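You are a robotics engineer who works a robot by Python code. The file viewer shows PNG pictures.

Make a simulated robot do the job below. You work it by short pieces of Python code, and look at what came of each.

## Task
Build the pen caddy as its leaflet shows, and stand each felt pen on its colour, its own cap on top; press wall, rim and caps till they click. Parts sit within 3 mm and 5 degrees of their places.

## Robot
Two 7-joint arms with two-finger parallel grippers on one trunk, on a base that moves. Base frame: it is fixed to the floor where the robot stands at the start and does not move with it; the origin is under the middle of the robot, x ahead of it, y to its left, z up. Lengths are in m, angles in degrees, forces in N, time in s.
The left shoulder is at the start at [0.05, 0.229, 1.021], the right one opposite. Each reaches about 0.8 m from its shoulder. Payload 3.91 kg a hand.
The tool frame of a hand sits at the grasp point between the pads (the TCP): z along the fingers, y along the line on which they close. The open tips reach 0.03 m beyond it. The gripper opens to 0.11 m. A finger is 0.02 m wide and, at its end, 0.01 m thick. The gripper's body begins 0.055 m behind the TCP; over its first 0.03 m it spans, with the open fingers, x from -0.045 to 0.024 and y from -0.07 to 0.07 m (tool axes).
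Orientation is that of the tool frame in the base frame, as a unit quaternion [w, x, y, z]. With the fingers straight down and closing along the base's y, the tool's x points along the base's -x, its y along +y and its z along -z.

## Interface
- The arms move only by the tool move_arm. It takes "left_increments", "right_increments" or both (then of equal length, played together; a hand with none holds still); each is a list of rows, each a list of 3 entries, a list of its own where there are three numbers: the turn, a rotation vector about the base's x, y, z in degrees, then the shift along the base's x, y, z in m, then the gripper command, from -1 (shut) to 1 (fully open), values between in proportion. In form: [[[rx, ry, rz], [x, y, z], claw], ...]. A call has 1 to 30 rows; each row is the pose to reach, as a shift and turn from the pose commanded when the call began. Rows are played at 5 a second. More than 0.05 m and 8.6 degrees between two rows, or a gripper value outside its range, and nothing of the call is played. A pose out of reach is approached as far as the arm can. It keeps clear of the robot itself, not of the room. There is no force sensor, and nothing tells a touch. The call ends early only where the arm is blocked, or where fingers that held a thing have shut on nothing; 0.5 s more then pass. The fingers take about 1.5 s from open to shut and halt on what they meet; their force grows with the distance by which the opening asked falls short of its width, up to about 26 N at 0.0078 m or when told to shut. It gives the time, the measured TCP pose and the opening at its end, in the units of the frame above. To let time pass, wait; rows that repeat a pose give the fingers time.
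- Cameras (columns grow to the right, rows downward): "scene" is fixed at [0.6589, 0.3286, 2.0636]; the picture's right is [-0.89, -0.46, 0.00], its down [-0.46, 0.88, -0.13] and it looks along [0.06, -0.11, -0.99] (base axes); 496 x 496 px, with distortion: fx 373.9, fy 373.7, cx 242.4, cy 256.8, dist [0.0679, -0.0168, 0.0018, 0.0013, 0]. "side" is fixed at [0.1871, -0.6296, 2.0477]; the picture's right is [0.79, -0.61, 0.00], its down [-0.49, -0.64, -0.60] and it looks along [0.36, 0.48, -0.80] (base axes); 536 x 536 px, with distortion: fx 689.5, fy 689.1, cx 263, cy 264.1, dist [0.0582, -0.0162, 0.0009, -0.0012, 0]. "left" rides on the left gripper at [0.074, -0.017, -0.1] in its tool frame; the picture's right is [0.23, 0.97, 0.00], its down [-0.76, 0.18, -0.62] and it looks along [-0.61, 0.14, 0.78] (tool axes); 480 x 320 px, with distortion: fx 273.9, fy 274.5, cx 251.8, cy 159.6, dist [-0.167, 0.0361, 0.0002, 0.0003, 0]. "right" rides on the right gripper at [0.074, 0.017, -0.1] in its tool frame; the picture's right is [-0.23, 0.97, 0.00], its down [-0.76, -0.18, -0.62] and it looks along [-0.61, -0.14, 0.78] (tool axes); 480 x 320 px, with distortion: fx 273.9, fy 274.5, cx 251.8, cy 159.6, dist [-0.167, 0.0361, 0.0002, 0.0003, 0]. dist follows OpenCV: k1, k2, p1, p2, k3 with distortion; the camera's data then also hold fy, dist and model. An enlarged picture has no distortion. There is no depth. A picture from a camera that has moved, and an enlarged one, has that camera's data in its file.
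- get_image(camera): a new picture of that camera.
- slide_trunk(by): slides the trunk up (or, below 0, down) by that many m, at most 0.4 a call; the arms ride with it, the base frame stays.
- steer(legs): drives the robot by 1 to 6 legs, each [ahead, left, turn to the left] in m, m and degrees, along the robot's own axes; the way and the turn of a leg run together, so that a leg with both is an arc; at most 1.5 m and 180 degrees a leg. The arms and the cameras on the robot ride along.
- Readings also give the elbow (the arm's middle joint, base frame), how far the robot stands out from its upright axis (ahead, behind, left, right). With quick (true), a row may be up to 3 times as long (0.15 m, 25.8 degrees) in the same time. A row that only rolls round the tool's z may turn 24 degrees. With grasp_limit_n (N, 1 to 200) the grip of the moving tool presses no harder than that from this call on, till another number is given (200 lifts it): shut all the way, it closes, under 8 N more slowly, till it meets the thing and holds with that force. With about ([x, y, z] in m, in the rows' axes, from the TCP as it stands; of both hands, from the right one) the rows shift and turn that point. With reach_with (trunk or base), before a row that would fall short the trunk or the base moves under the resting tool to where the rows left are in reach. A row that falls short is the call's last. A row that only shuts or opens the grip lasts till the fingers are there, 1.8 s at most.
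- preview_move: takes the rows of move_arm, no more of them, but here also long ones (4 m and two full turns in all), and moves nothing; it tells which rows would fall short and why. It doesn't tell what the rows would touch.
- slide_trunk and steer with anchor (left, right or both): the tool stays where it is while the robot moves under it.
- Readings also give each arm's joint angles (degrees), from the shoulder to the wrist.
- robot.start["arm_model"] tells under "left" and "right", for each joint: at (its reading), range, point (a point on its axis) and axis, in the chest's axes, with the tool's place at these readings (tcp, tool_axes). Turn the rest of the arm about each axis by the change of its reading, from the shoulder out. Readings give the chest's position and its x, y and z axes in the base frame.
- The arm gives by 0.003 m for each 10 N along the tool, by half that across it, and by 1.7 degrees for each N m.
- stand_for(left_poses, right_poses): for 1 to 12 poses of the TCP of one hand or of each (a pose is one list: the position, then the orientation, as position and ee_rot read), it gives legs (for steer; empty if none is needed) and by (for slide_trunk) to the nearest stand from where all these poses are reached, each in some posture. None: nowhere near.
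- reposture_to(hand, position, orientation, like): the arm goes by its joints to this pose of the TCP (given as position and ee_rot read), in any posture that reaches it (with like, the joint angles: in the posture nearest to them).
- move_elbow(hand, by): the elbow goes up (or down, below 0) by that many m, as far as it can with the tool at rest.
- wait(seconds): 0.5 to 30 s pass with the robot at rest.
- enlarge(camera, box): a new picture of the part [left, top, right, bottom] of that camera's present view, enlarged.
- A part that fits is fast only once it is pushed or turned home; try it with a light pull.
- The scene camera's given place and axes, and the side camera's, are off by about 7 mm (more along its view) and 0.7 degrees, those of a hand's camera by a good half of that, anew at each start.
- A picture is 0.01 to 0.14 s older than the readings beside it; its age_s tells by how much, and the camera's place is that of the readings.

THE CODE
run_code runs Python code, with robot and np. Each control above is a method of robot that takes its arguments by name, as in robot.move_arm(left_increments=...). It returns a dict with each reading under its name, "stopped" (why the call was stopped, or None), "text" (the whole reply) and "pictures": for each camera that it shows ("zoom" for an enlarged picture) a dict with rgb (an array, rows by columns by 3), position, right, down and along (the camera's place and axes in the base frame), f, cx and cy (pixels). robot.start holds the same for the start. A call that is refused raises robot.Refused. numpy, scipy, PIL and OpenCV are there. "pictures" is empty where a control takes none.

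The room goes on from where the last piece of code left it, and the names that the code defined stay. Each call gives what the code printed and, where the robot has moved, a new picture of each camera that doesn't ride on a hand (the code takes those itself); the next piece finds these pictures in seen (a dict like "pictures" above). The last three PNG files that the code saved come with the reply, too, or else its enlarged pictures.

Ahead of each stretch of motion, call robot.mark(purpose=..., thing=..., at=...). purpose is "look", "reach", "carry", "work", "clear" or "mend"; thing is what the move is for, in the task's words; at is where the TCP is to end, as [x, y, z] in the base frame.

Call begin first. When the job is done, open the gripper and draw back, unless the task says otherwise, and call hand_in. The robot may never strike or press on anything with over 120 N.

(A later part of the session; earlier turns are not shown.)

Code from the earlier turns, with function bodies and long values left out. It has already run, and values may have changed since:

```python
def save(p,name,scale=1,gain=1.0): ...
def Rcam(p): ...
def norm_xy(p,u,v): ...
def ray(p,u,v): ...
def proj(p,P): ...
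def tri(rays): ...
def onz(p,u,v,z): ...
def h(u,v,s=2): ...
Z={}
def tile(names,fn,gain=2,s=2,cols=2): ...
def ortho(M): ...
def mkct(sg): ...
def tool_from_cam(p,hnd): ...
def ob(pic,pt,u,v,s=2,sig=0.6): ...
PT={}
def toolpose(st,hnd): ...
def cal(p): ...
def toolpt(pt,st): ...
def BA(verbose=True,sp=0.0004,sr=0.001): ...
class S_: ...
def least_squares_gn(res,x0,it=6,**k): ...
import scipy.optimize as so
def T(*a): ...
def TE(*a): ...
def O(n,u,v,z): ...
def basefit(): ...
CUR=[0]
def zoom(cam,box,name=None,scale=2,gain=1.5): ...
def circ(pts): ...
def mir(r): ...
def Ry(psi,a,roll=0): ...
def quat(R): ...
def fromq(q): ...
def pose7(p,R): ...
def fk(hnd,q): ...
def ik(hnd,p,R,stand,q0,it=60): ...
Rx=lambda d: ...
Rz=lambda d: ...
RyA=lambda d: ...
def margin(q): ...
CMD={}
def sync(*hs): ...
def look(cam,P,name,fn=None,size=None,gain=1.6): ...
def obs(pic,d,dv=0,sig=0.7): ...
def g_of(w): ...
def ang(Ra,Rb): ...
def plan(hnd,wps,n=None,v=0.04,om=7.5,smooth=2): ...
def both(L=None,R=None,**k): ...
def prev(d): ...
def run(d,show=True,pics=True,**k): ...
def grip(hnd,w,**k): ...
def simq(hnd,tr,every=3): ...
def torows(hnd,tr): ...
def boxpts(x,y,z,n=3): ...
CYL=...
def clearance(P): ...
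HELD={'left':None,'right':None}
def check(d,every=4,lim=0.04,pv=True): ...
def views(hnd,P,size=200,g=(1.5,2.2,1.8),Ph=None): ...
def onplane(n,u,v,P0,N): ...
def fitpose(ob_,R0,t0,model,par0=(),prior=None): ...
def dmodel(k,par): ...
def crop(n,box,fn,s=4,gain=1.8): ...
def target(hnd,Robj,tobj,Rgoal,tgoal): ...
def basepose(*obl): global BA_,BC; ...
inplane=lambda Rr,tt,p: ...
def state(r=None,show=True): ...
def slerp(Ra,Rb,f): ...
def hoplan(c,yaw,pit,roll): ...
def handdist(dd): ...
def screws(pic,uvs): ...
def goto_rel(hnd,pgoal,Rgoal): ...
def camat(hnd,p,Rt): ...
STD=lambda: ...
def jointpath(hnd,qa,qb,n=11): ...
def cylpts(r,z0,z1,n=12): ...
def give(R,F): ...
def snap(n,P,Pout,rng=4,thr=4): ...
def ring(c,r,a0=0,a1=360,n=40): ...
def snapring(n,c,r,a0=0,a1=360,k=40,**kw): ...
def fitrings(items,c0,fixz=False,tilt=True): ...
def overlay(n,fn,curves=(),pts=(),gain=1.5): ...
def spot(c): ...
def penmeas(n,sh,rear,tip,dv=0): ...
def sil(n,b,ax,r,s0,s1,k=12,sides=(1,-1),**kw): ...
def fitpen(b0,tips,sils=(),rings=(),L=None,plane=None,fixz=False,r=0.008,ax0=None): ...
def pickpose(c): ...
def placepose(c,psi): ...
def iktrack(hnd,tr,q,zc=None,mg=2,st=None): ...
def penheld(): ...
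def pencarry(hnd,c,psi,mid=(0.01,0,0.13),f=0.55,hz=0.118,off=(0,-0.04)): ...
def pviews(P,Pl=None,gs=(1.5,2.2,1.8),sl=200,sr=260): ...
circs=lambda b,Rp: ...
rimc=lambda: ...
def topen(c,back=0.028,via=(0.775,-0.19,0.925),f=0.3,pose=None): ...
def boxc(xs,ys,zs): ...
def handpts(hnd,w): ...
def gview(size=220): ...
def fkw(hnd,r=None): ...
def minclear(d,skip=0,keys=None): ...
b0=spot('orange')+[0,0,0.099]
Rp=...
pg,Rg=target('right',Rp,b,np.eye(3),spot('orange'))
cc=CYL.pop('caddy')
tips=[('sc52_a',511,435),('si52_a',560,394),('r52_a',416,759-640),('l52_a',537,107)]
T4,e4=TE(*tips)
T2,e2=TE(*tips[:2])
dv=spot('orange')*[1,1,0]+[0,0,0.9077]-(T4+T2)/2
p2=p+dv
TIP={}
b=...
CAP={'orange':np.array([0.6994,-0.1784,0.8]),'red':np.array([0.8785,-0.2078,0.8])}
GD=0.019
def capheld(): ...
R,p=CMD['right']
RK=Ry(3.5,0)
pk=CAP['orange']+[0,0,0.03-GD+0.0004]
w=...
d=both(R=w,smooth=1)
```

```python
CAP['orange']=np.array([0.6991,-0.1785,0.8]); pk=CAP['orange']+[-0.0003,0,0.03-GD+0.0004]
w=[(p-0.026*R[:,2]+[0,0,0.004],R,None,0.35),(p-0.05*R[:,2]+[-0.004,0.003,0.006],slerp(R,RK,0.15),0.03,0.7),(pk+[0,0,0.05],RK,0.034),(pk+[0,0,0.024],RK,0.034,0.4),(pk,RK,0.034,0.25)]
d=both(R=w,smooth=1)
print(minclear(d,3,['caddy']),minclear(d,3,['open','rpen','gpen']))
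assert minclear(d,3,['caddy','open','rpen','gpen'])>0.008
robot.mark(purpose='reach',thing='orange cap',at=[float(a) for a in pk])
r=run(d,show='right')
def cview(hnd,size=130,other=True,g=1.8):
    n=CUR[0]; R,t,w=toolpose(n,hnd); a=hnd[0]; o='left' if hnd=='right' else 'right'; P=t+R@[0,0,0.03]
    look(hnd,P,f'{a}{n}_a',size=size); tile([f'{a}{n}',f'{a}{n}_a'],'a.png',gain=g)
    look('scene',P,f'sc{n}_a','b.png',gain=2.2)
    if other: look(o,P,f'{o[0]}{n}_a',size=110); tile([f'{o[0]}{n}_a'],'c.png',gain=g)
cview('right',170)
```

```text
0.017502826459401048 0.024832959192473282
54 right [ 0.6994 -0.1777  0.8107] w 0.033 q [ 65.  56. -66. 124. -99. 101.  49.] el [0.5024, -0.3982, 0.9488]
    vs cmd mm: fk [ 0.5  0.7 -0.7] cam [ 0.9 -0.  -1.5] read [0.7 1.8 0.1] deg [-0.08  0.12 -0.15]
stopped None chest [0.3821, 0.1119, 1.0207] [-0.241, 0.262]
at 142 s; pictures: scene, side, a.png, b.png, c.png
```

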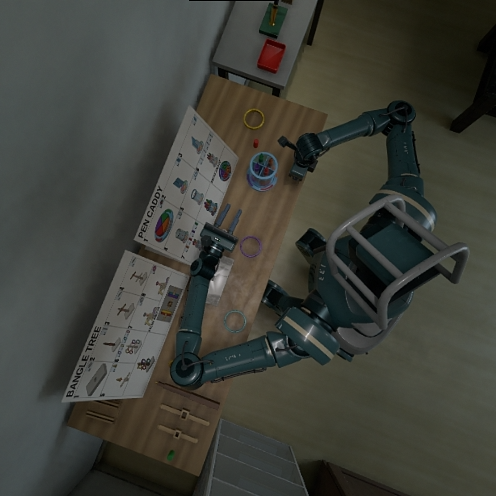

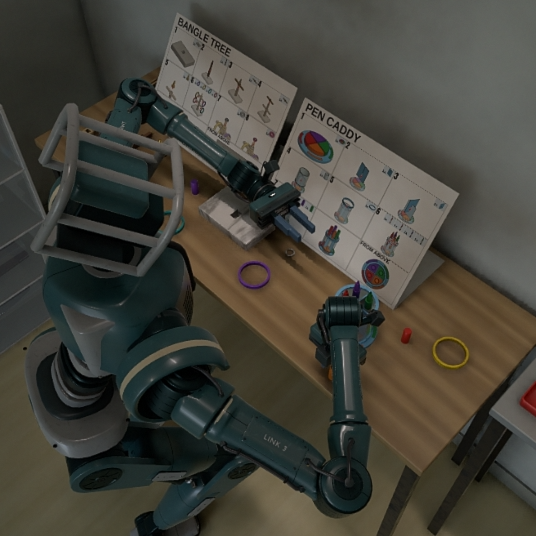

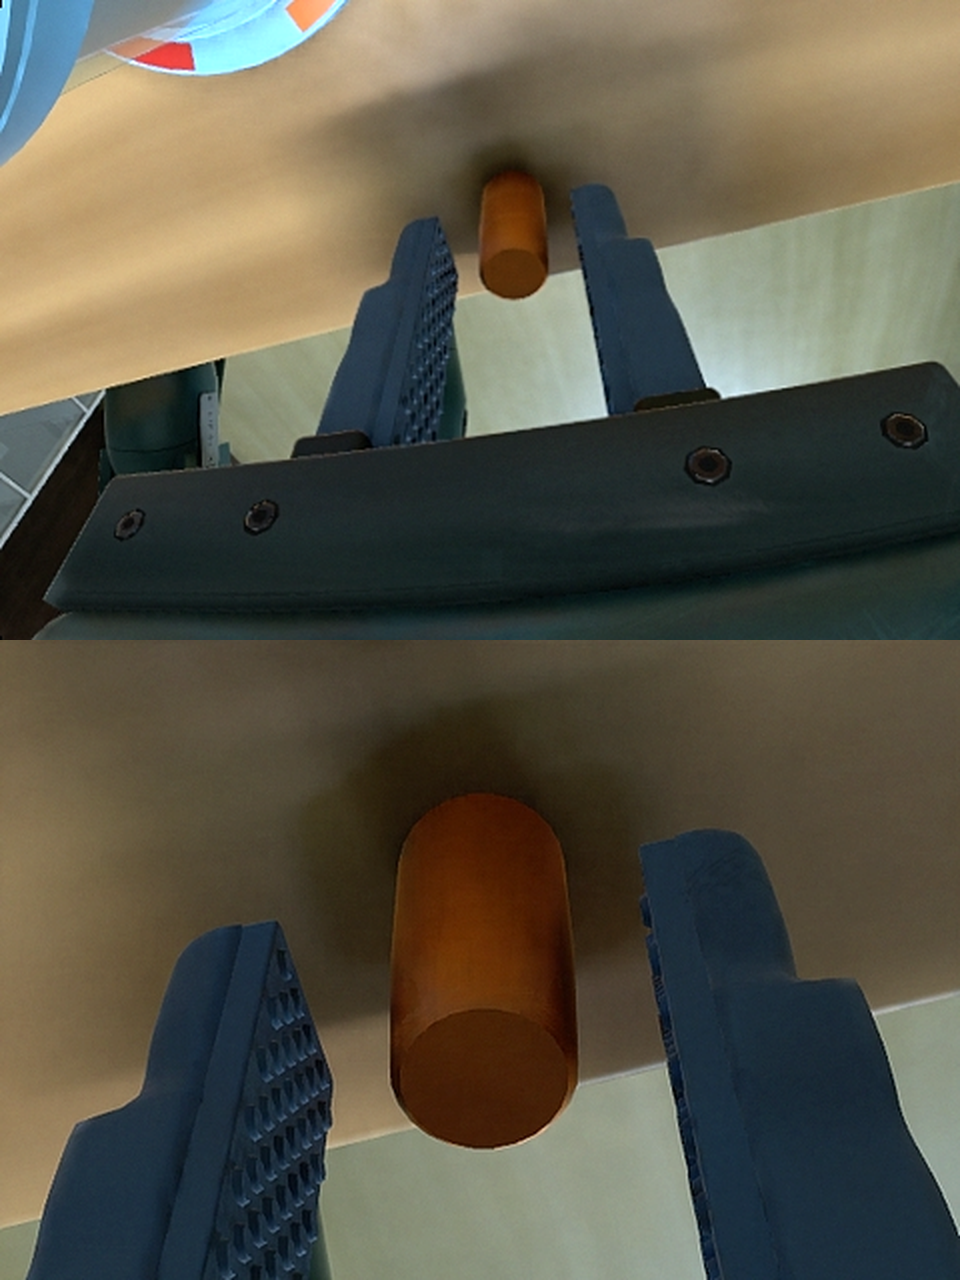

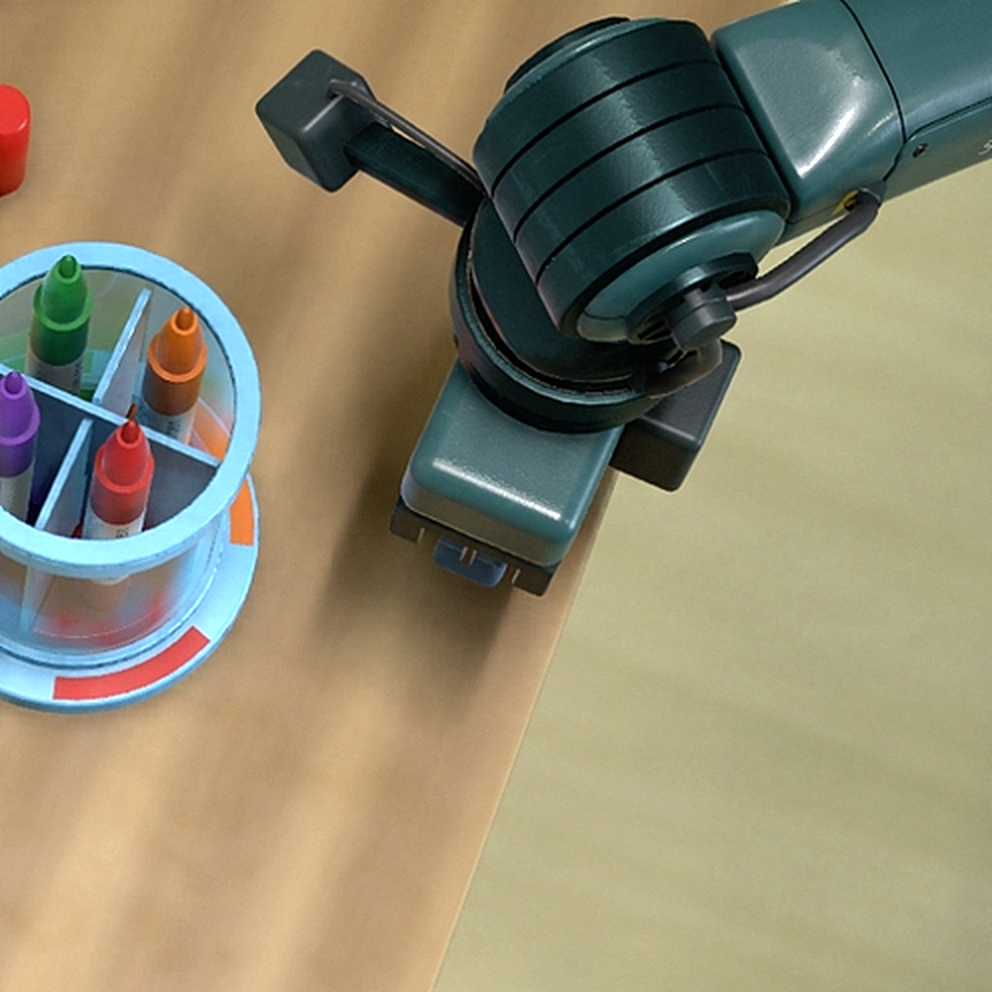

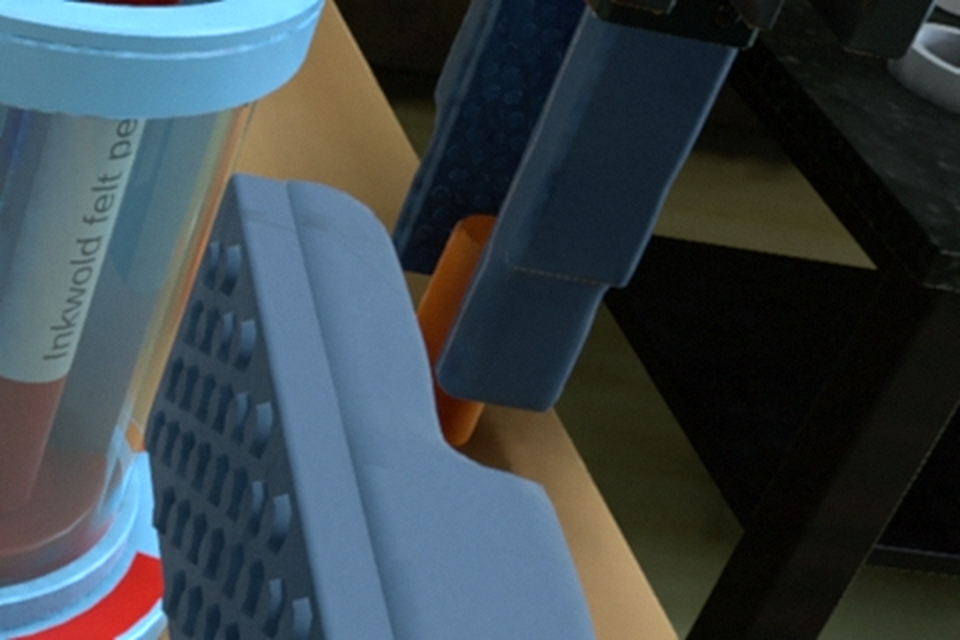

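```python
def cfit(P):
    P=np.array(P); A=np.c_[2*P[:,:2],np.ones(len(P))]; s=np.linalg.lstsq(A,(P[:,:2]**2).sum(1),rcond=None)[0]; return np.array([s[0],s[1],P[0,2]]),np.sqrt(s[2]+s[0]**2+s[1]**2)
R,t,w=toolpose(54,'right')
ct,rt=cfit([O('r54_a',u,v-640,0.8) for u,v in((484,1009),(484,1149),(400,1080),(568,1077))])
cb,rb=cfit([O('r54_a',u,v-640,0.76) for u,v in((481,793),(399,862),(565,860),(425,813),(538,812))])
print(ct,rt,R.T@(ct-t),cb,rb,R.T@(cb-t))
assert np.abs((R.T@(ct-t))[:2]).max()<0.002
r=grip('right',0.0,show='right'); cview('right',170,other=False)
```

```text
[ 0.6992 -0.1782  0.8   ] 0.007389430067680088 [-0.0002  0.0005  0.0107] [ 0.6994 -0.1783  0.76  ] 0.009077540623569047 [0.     0.0005 0.0507]
55 right [ 0.6995 -0.1781  0.811 ] w 0.0166 q [ 65.  56. -65. 124. -99. 101.  49.] el [0.5024, -0.3982, 0.9488]
    vs cmd mm: fk [ 0.7  0.1 -0.2] cam [ 0.8 -0.1 -1.4] read [0.7 1.8 0.2] deg [-0.08  0.07 -0.22]
stopped None chest [0.3821, 0.1119, 1.0207] [-0.241, 0.262]
at 143 s; pictures: scene, side, a.png, b.png
```

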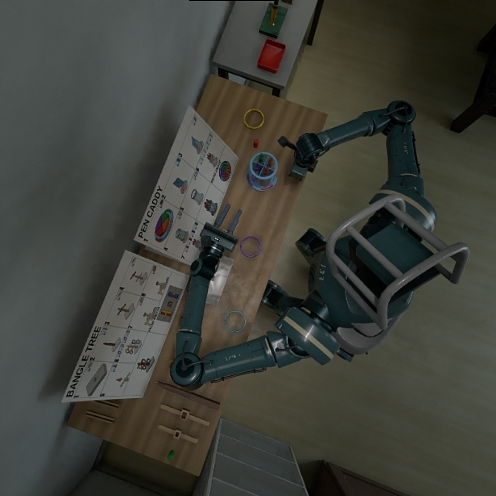

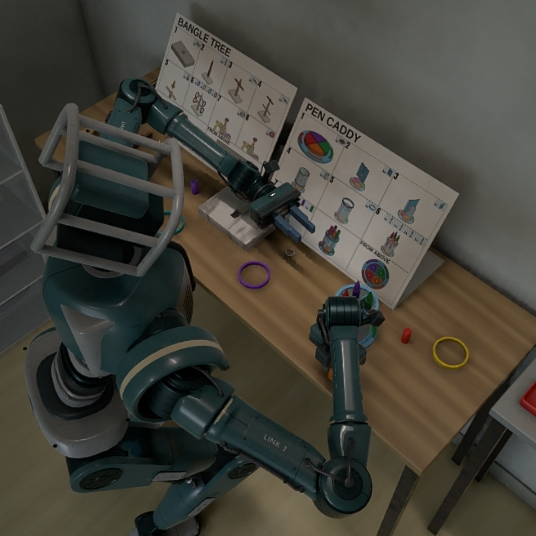

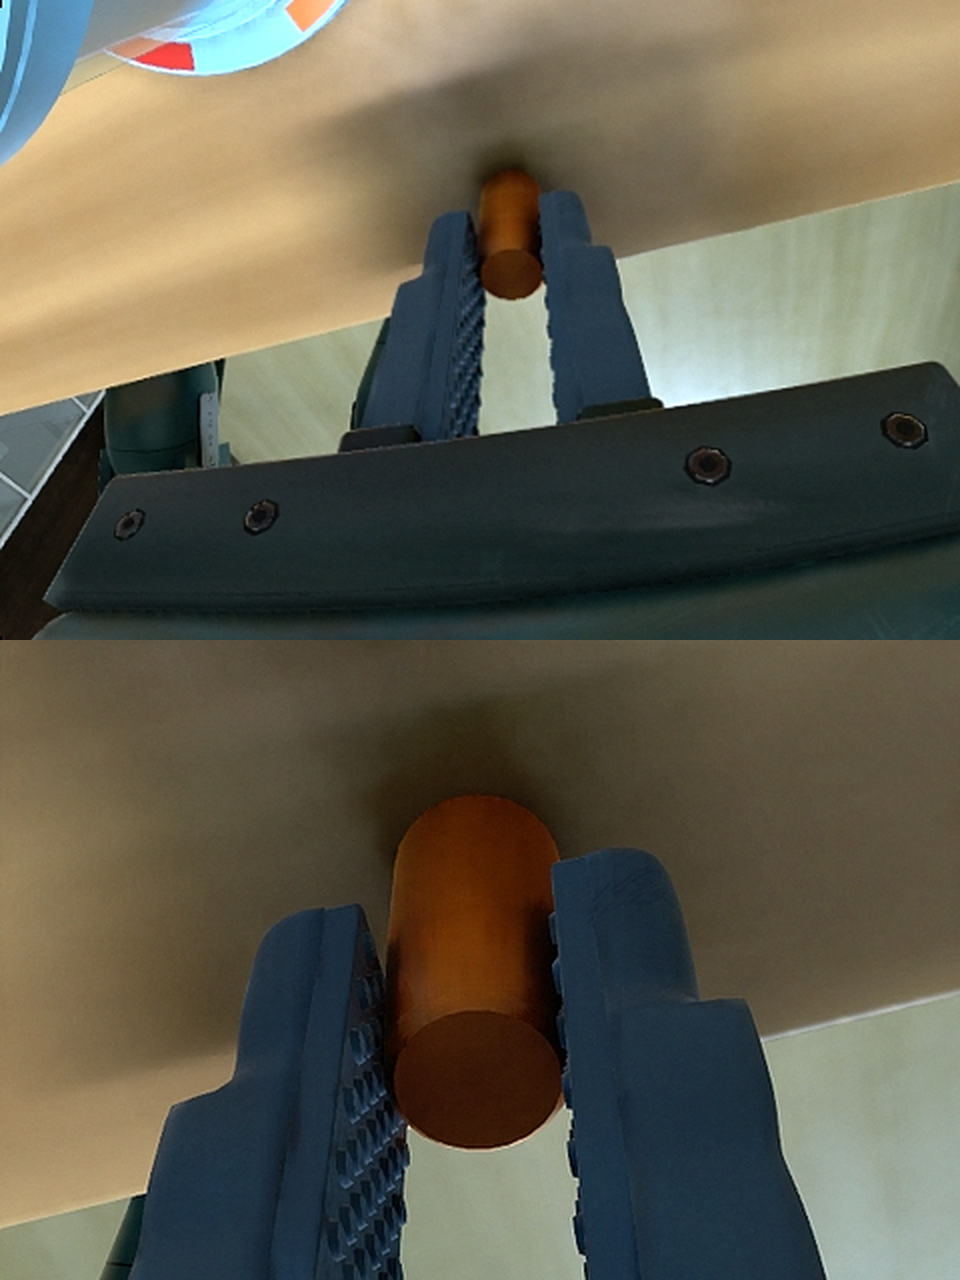

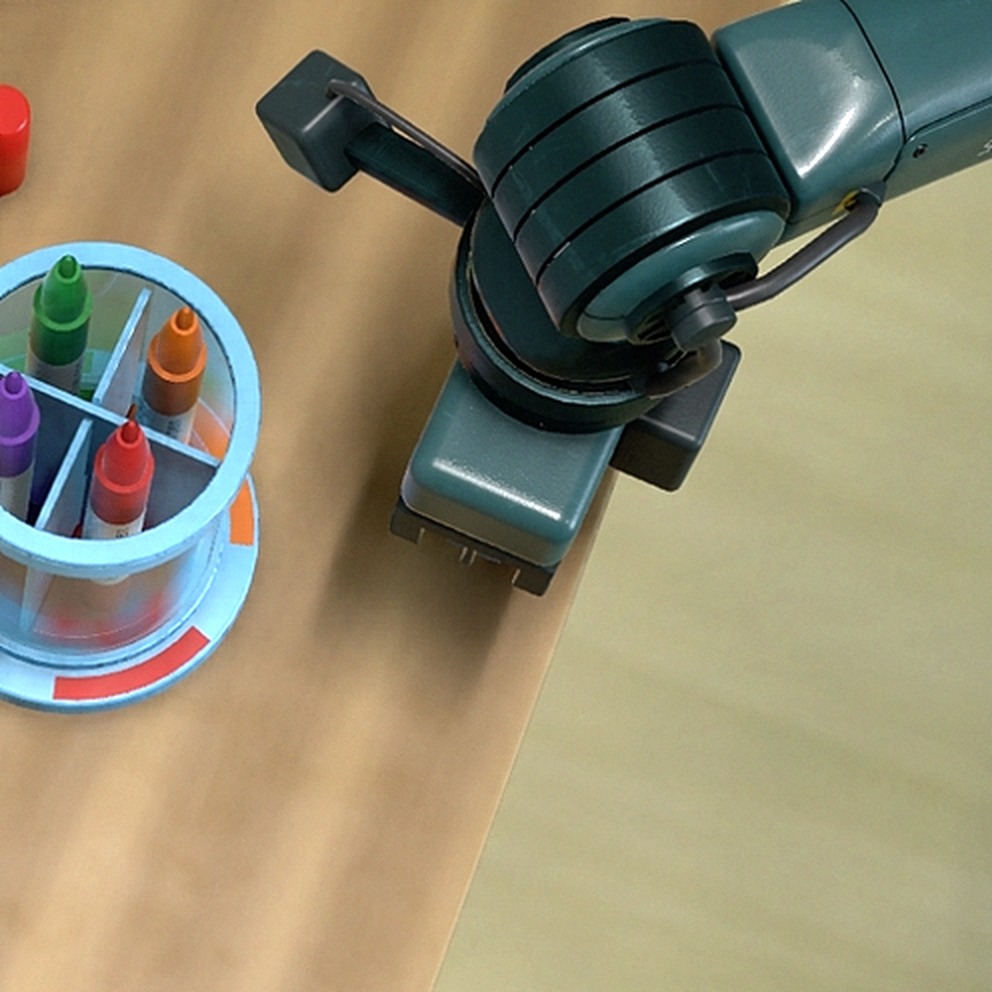

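```python
def capheld(): return cylpts(0.009,0.0107,0.0507,10)
HELD['right']=capheld(); CYL.pop('orcap')
R,p=CMD['right']; ph=TIP['orange']*[1,1,0]+[-0.0005,-0.0003,0.9625]
w=[(p+[0,0,0.03],R,None,0.7),(p+[0.02,0.01,0.11],R,None),(ph+[-0.03,-0.014,0.018],R,None),(ph+[0,0,0.018],R,None,0.5),(ph,R,None,0.25)]
d=both(R=w,smooth=1); check(d,every=3)
print([round(float(minclear({'right':[x]},0,['open','rpen','caddy'])),3) for x in d['right']])
assert minclear({'right':d['right'][:-2]},0,['open','rpen','gpen','caddy'])>0.008
robot.mark(purpose='carry',thing='orange cap',at=[float(ph[0]),float(ph[1]),0.929])
r=run(d,show='right')
def hview(hnd,c,z=0.905,s1=130,s2=110,g=1.6):
    n=CUR[0]; a=hnd[0]; o='left' if hnd=='right' else 'right'; P=TIP[c]*[1,1,0]+[0,0,z]
    look(hnd,P,f'{a}{n}_a',size=s1); look(o,P,f'{o[0]}{n}_a',size=s2); tile([f'{a}{n}_a',f'{o[0]}{n}_a'],'a.png',gain=g)
    look('scene',P,f'sc{n}_a','b.png',gain=2.2); look('side',P,f'si{n}_a','c.png',gain=1.8)
hview('right','orange')
```

```text
right {('hand', 'table'): (0.0388, 0), ('hand', 'gpen'): (0.0296, 9), ('hand', 'open'): (0.0235, 9), ('held', 'table'): (0.0181, 0), ('held', 'open'): (0.0028, 9), ('held', 'gpen'): (0.0179, 9), ('held', 'rpen'): (0.0182, 9), ('hand', 'rpen'): (0.0249, 9), ('held', 'ppen'): (0.0326, 9), ('hand', 'ppen'): (0.0321, 9)}
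   0 [ 0.6996 -0.1781  0.8288] [ 67.  56. -64. 124. -97. 103.  50.] 0.0 el [ 0.507 -0.4    0.956]
   3 [ 0.7247 -0.1659  0.9247] [ 81.  48. -61. 116. -85. 113.  52.] 0.0 el [ 0.553 -0.382  0.996]
   6 [ 0.7793 -0.1409  0.9795] [ 95.  38. -69. 100. -82. 113.  49.] 0.0 el [ 0.597 -0.348  1.05 ]
   9 [ 0.7911 -0.1353  0.9625] [ 93.  36. -70.  99. -84. 111.  48.] 0.0 el [ 0.603 -0.342  1.042]
10 rows; every row is in reach
[0.026, 0.042, 0.047, 0.041, 0.035, 0.021, 0.02, 0.016, 0.009, 0.003]
56 right [ 0.7915 -0.1354  0.9623] w 0.0166 q [104.  38. -85.  98. -77. 102.  47.] el [0.5862, -0.3449, 1.0843]
    vs cmd mm: fk [ 0.4 -0.2  0.3] cam [ 0.3 -0.  -1.3] read [ 0.3  0.  -0.7] deg [-0.04 -0.03 -0.09]
stopped None chest [0.3821, 0.1119, 1.0211] [-0.241, 0.262]
at 145 s; pictures: scene, side, a.png, b.png, c.png
```

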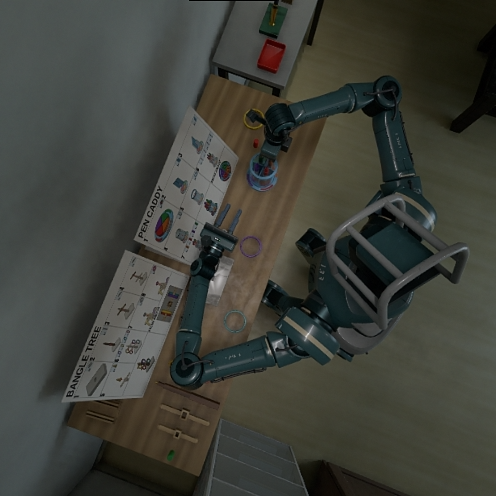

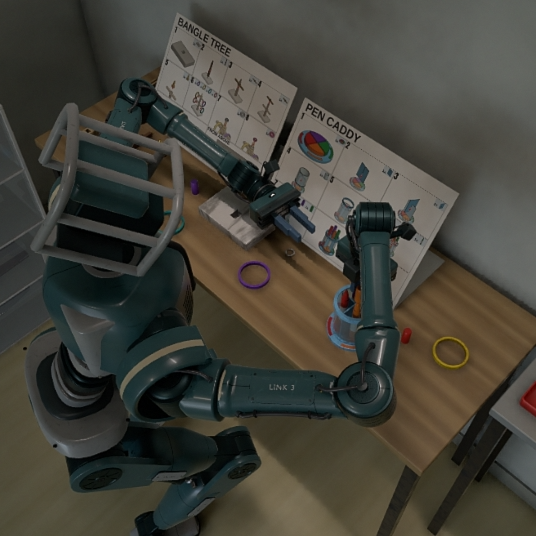

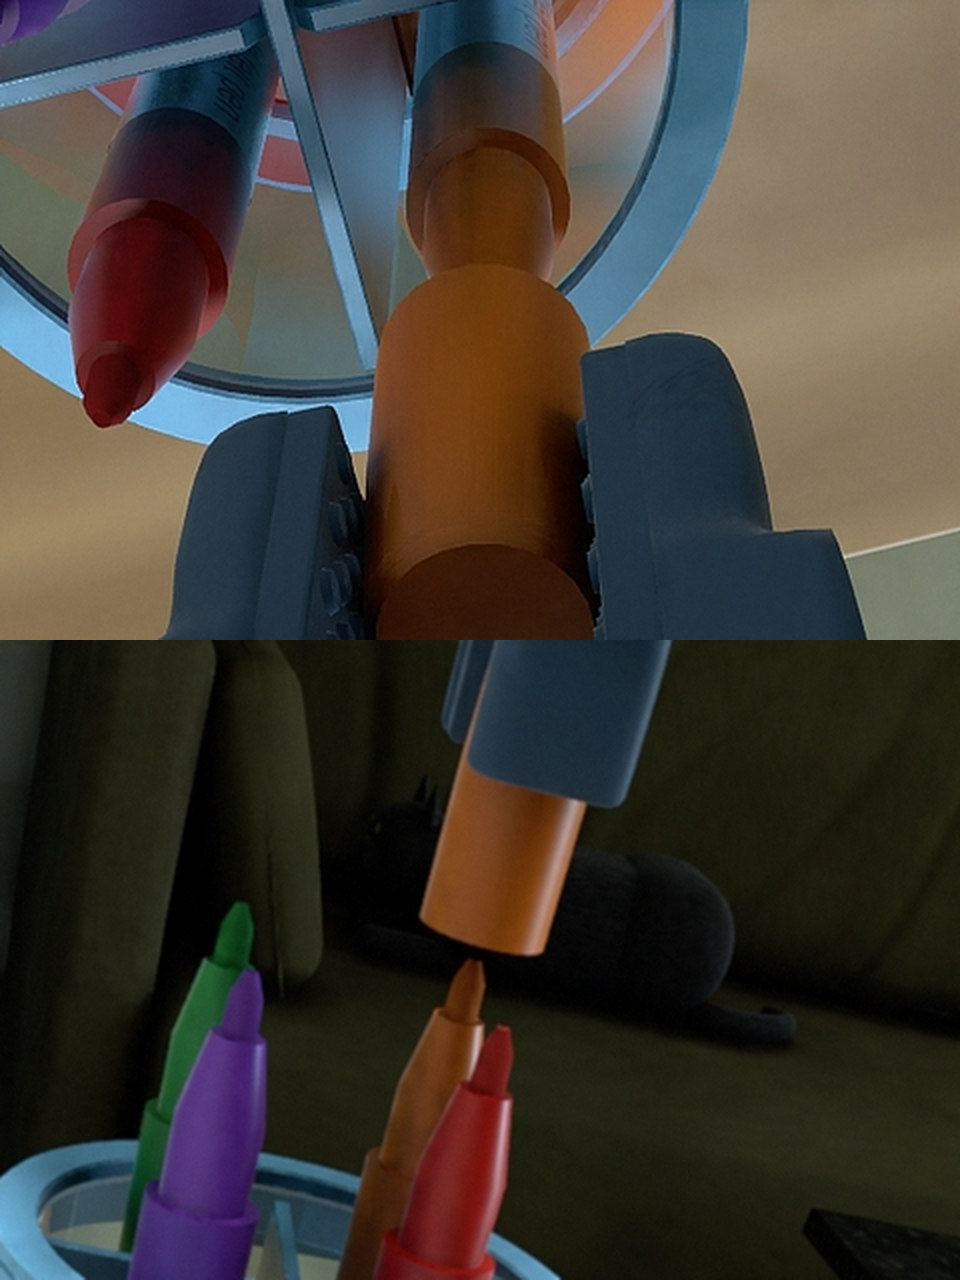

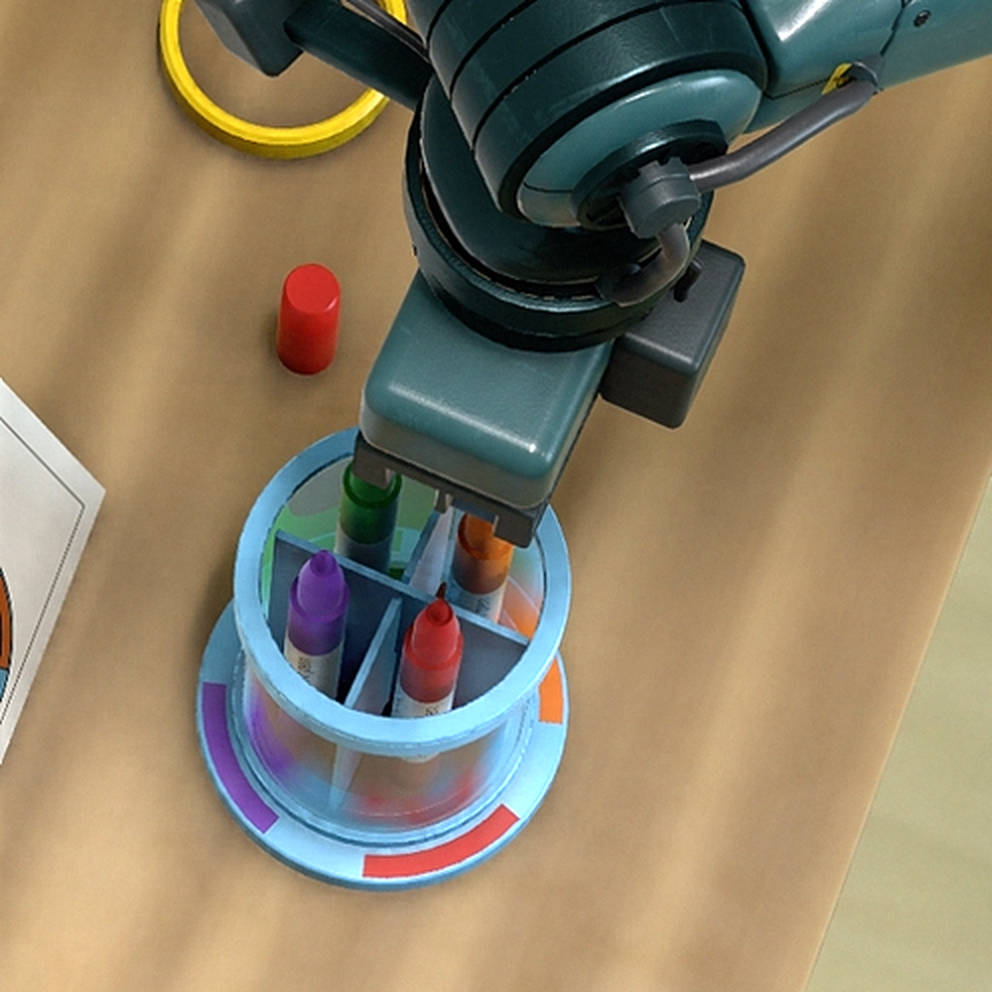

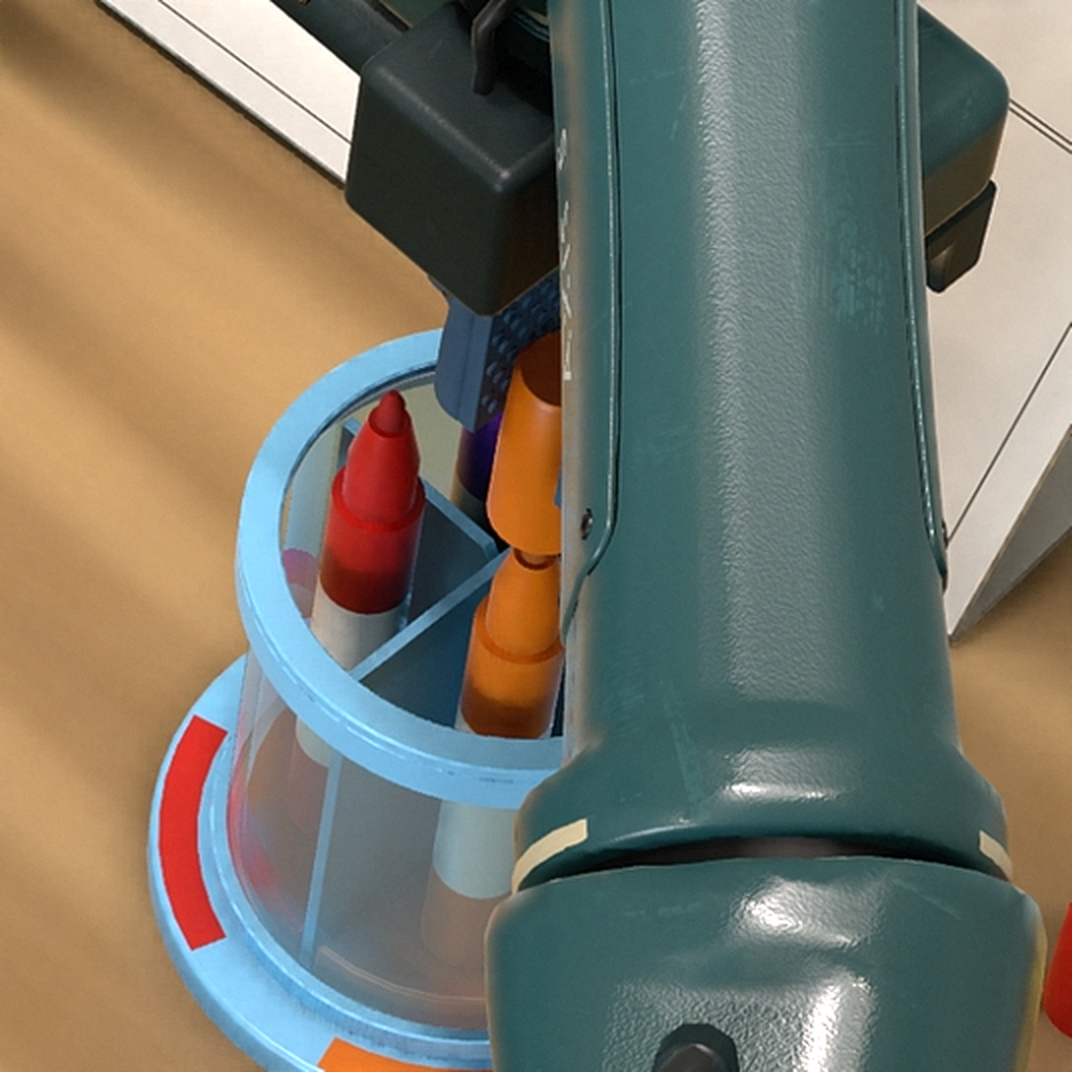

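```python
def vplane(n,u,v,P):
    o,dv=ray(cal(Z[n]),*h(u,v)); nn=(np.array(P)-o)*[1,1,0]; return o+dv*((np.array(P)-o)@nn)/(dv@nn)
def cfitr(P,r):
    P=np.array(P); c0,_=cfit(P); s=so.least_squares(lambda c:np.hypot(*(P[:,:2]-c).T)-r,c0[:2],x_scale=1e-3,xtol=1e-12,ftol=1e-12,gtol=1e-14); return np.r_[s.x,P[0,2]]
R,t,w=toolpose(56,'right'); zb=(t+R@[0,0,0.0507])[2]
ps,pr=cfit([O('r56_a',u,v,0.878) for u,v in((407,212),(570,205),(492,128),(430,153),(548,152),(561,240),(420,255))])
cb=cfitr([O('r56_a',u,v,zb) for u,v in((492,264),(380,345),(589,340),(420,287),(560,292))],0.009)
print(ps,pr,cb,t+R@[0,0,0.0507],(cb-ps)*1000)
c2=(vplane('l56_a',420,916-640,TIP['orange'])+vplane('l56_a',544,949-640,TIP['orange']))/2; p2=vplane('l56_a',477,961-640,TIP['orange']); print(c2,p2,(c2-p2)*1000)
```

```text
[ 0.7914 -0.1359  0.878 ] 0.007970905826271066 [ 0.7914 -0.1356  0.9116] [ 0.7915 -0.1355  0.9116] [-0.0218  0.3357 33.561 ]
[ 0.7913 -0.135   0.9116] [ 0.7909 -0.1349  0.9079] [ 0.3853 -0.0503  3.7649]
at 145 s; pictures: none, as the robot has not moved
```

```python
R,p=CMD['right']; seat=p+[-0.0003,-0.0003,-0.0336]
d=both(R=[(seat+[0,0,0.028],R,None,0.15),(seat+[0,0,0.012],R,None,0.17),(seat,R,None,0.1)],smooth=1)
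r=run(d,show='right'); hview('right','orange',z=0.885)
```

```text
57 right [ 0.7913 -0.1359  0.9294] w 0.0166 q [101.  39. -87. 101. -80.  99.  47.] el [0.5869, -0.3519, 1.0719]
    vs cmd mm: fk [ 0.3 -0.3  0.6] cam [ 1.1 -0.3  0.9] read [ 0.2 -0.3 -0. ] deg [-0.01 -0.02 -0.05]
stopped None chest [0.382, 0.1119, 1.0211] [-0.241, 0.262]
at 147 s; pictures: scene, side, a.png, b.png, c.png
```

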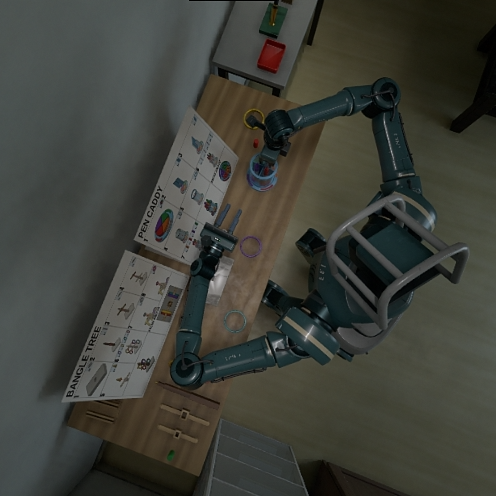

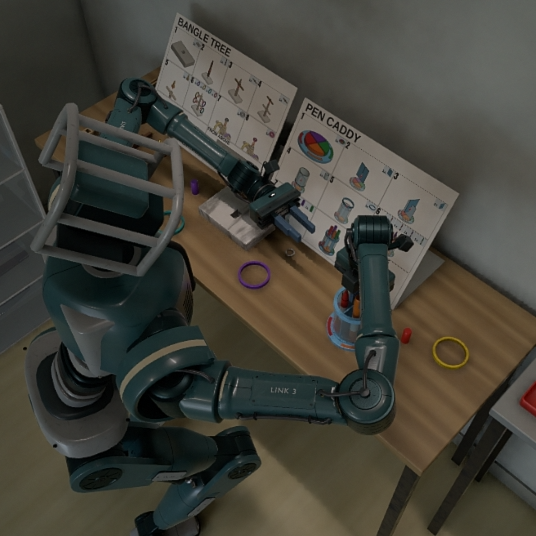

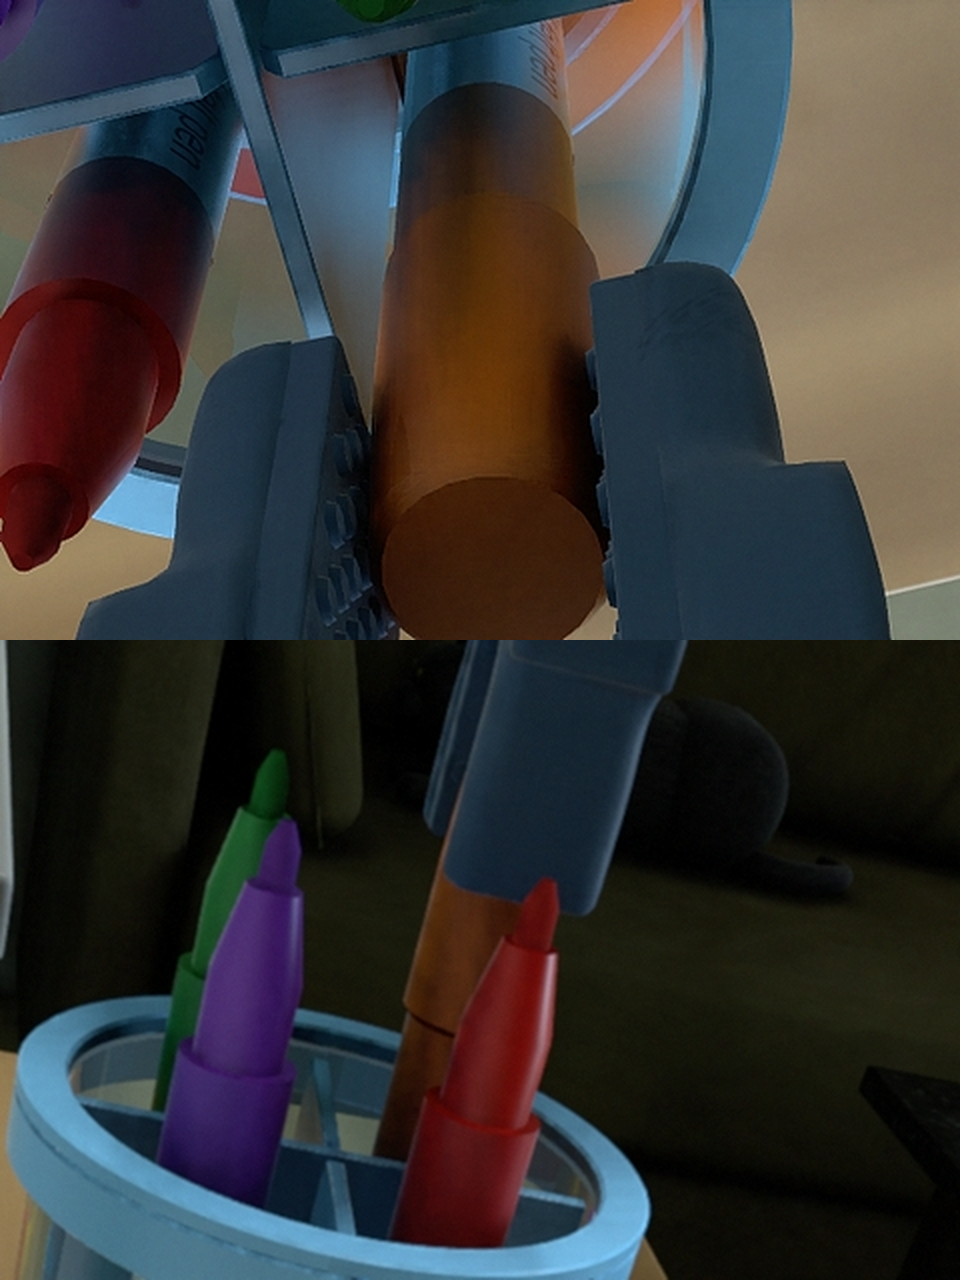

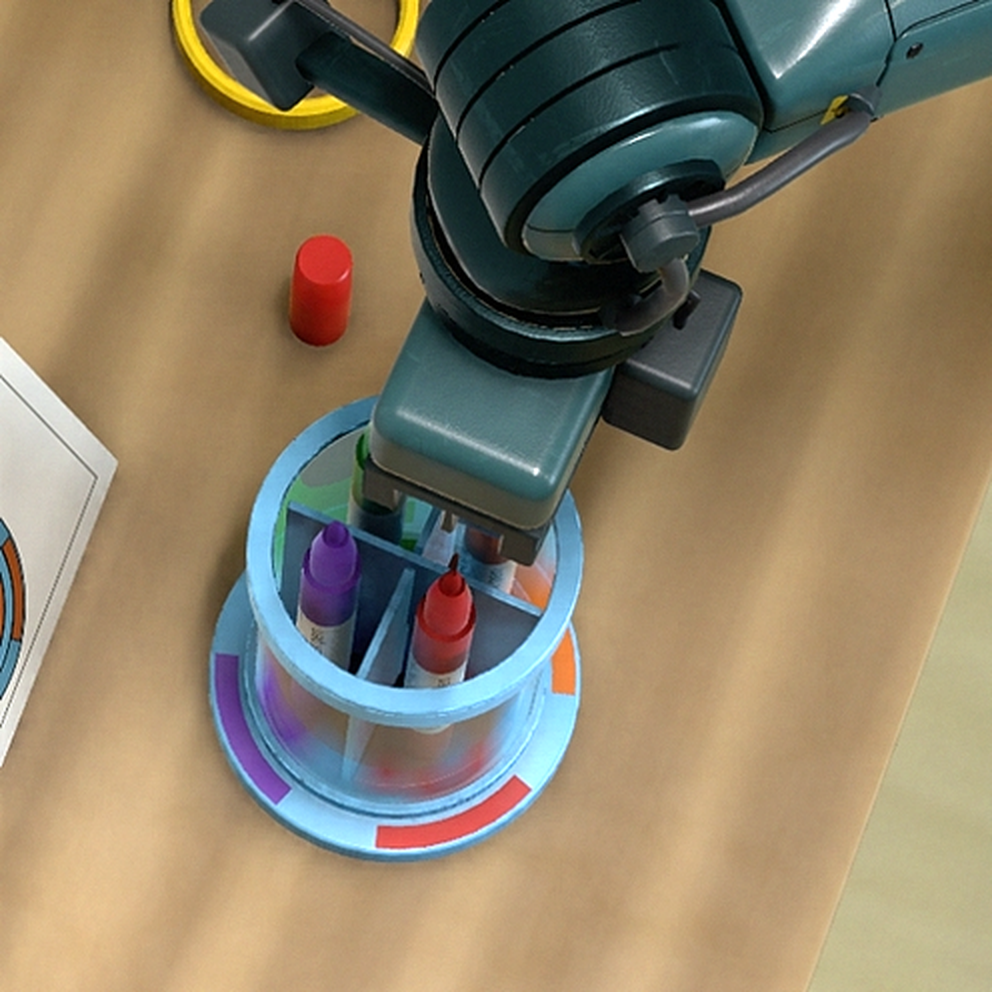

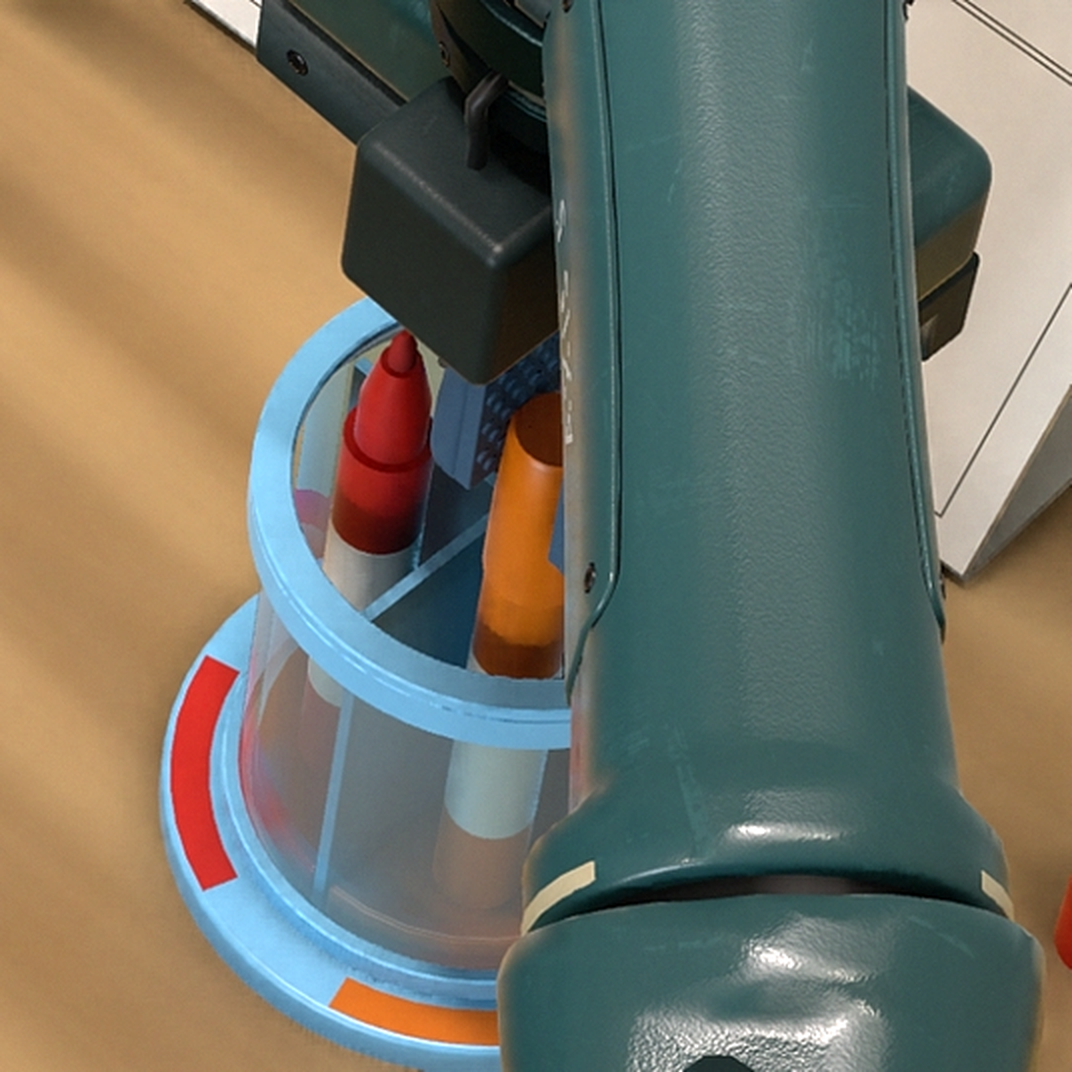

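```python
R,p=CMD['right']; robot.mark(purpose='work',thing='orange cap (press till it clicks)',at=[float(a) for a in seat+[0,0,-0.001]])
r=run({'right':[(seat+[0,0,-z],R,-1.0) for z in(0.0018,0.0036,0.0054,0.0068,0.0068)]},show='right'); hview('right','orange',z=0.885)
```

```text
58 right [ 0.7916 -0.1353  0.9283] w 0.0166 q [101.  39. -87. 101. -80.  98.  47.] el [0.5871, -0.3505, 1.0664]
    vs cmd mm: fk [ 0.8 -0.   6.3] cam [ 0.6 -0.2  5.8] read [0.7 1.7 6.3] deg [-0.06 -0.17 -0.07]
stopped None chest [0.3825, 0.1112, 1.0215] [-0.241, 0.262]
at 148 s; pictures: scene, side, a.png, b.png, c.png
```

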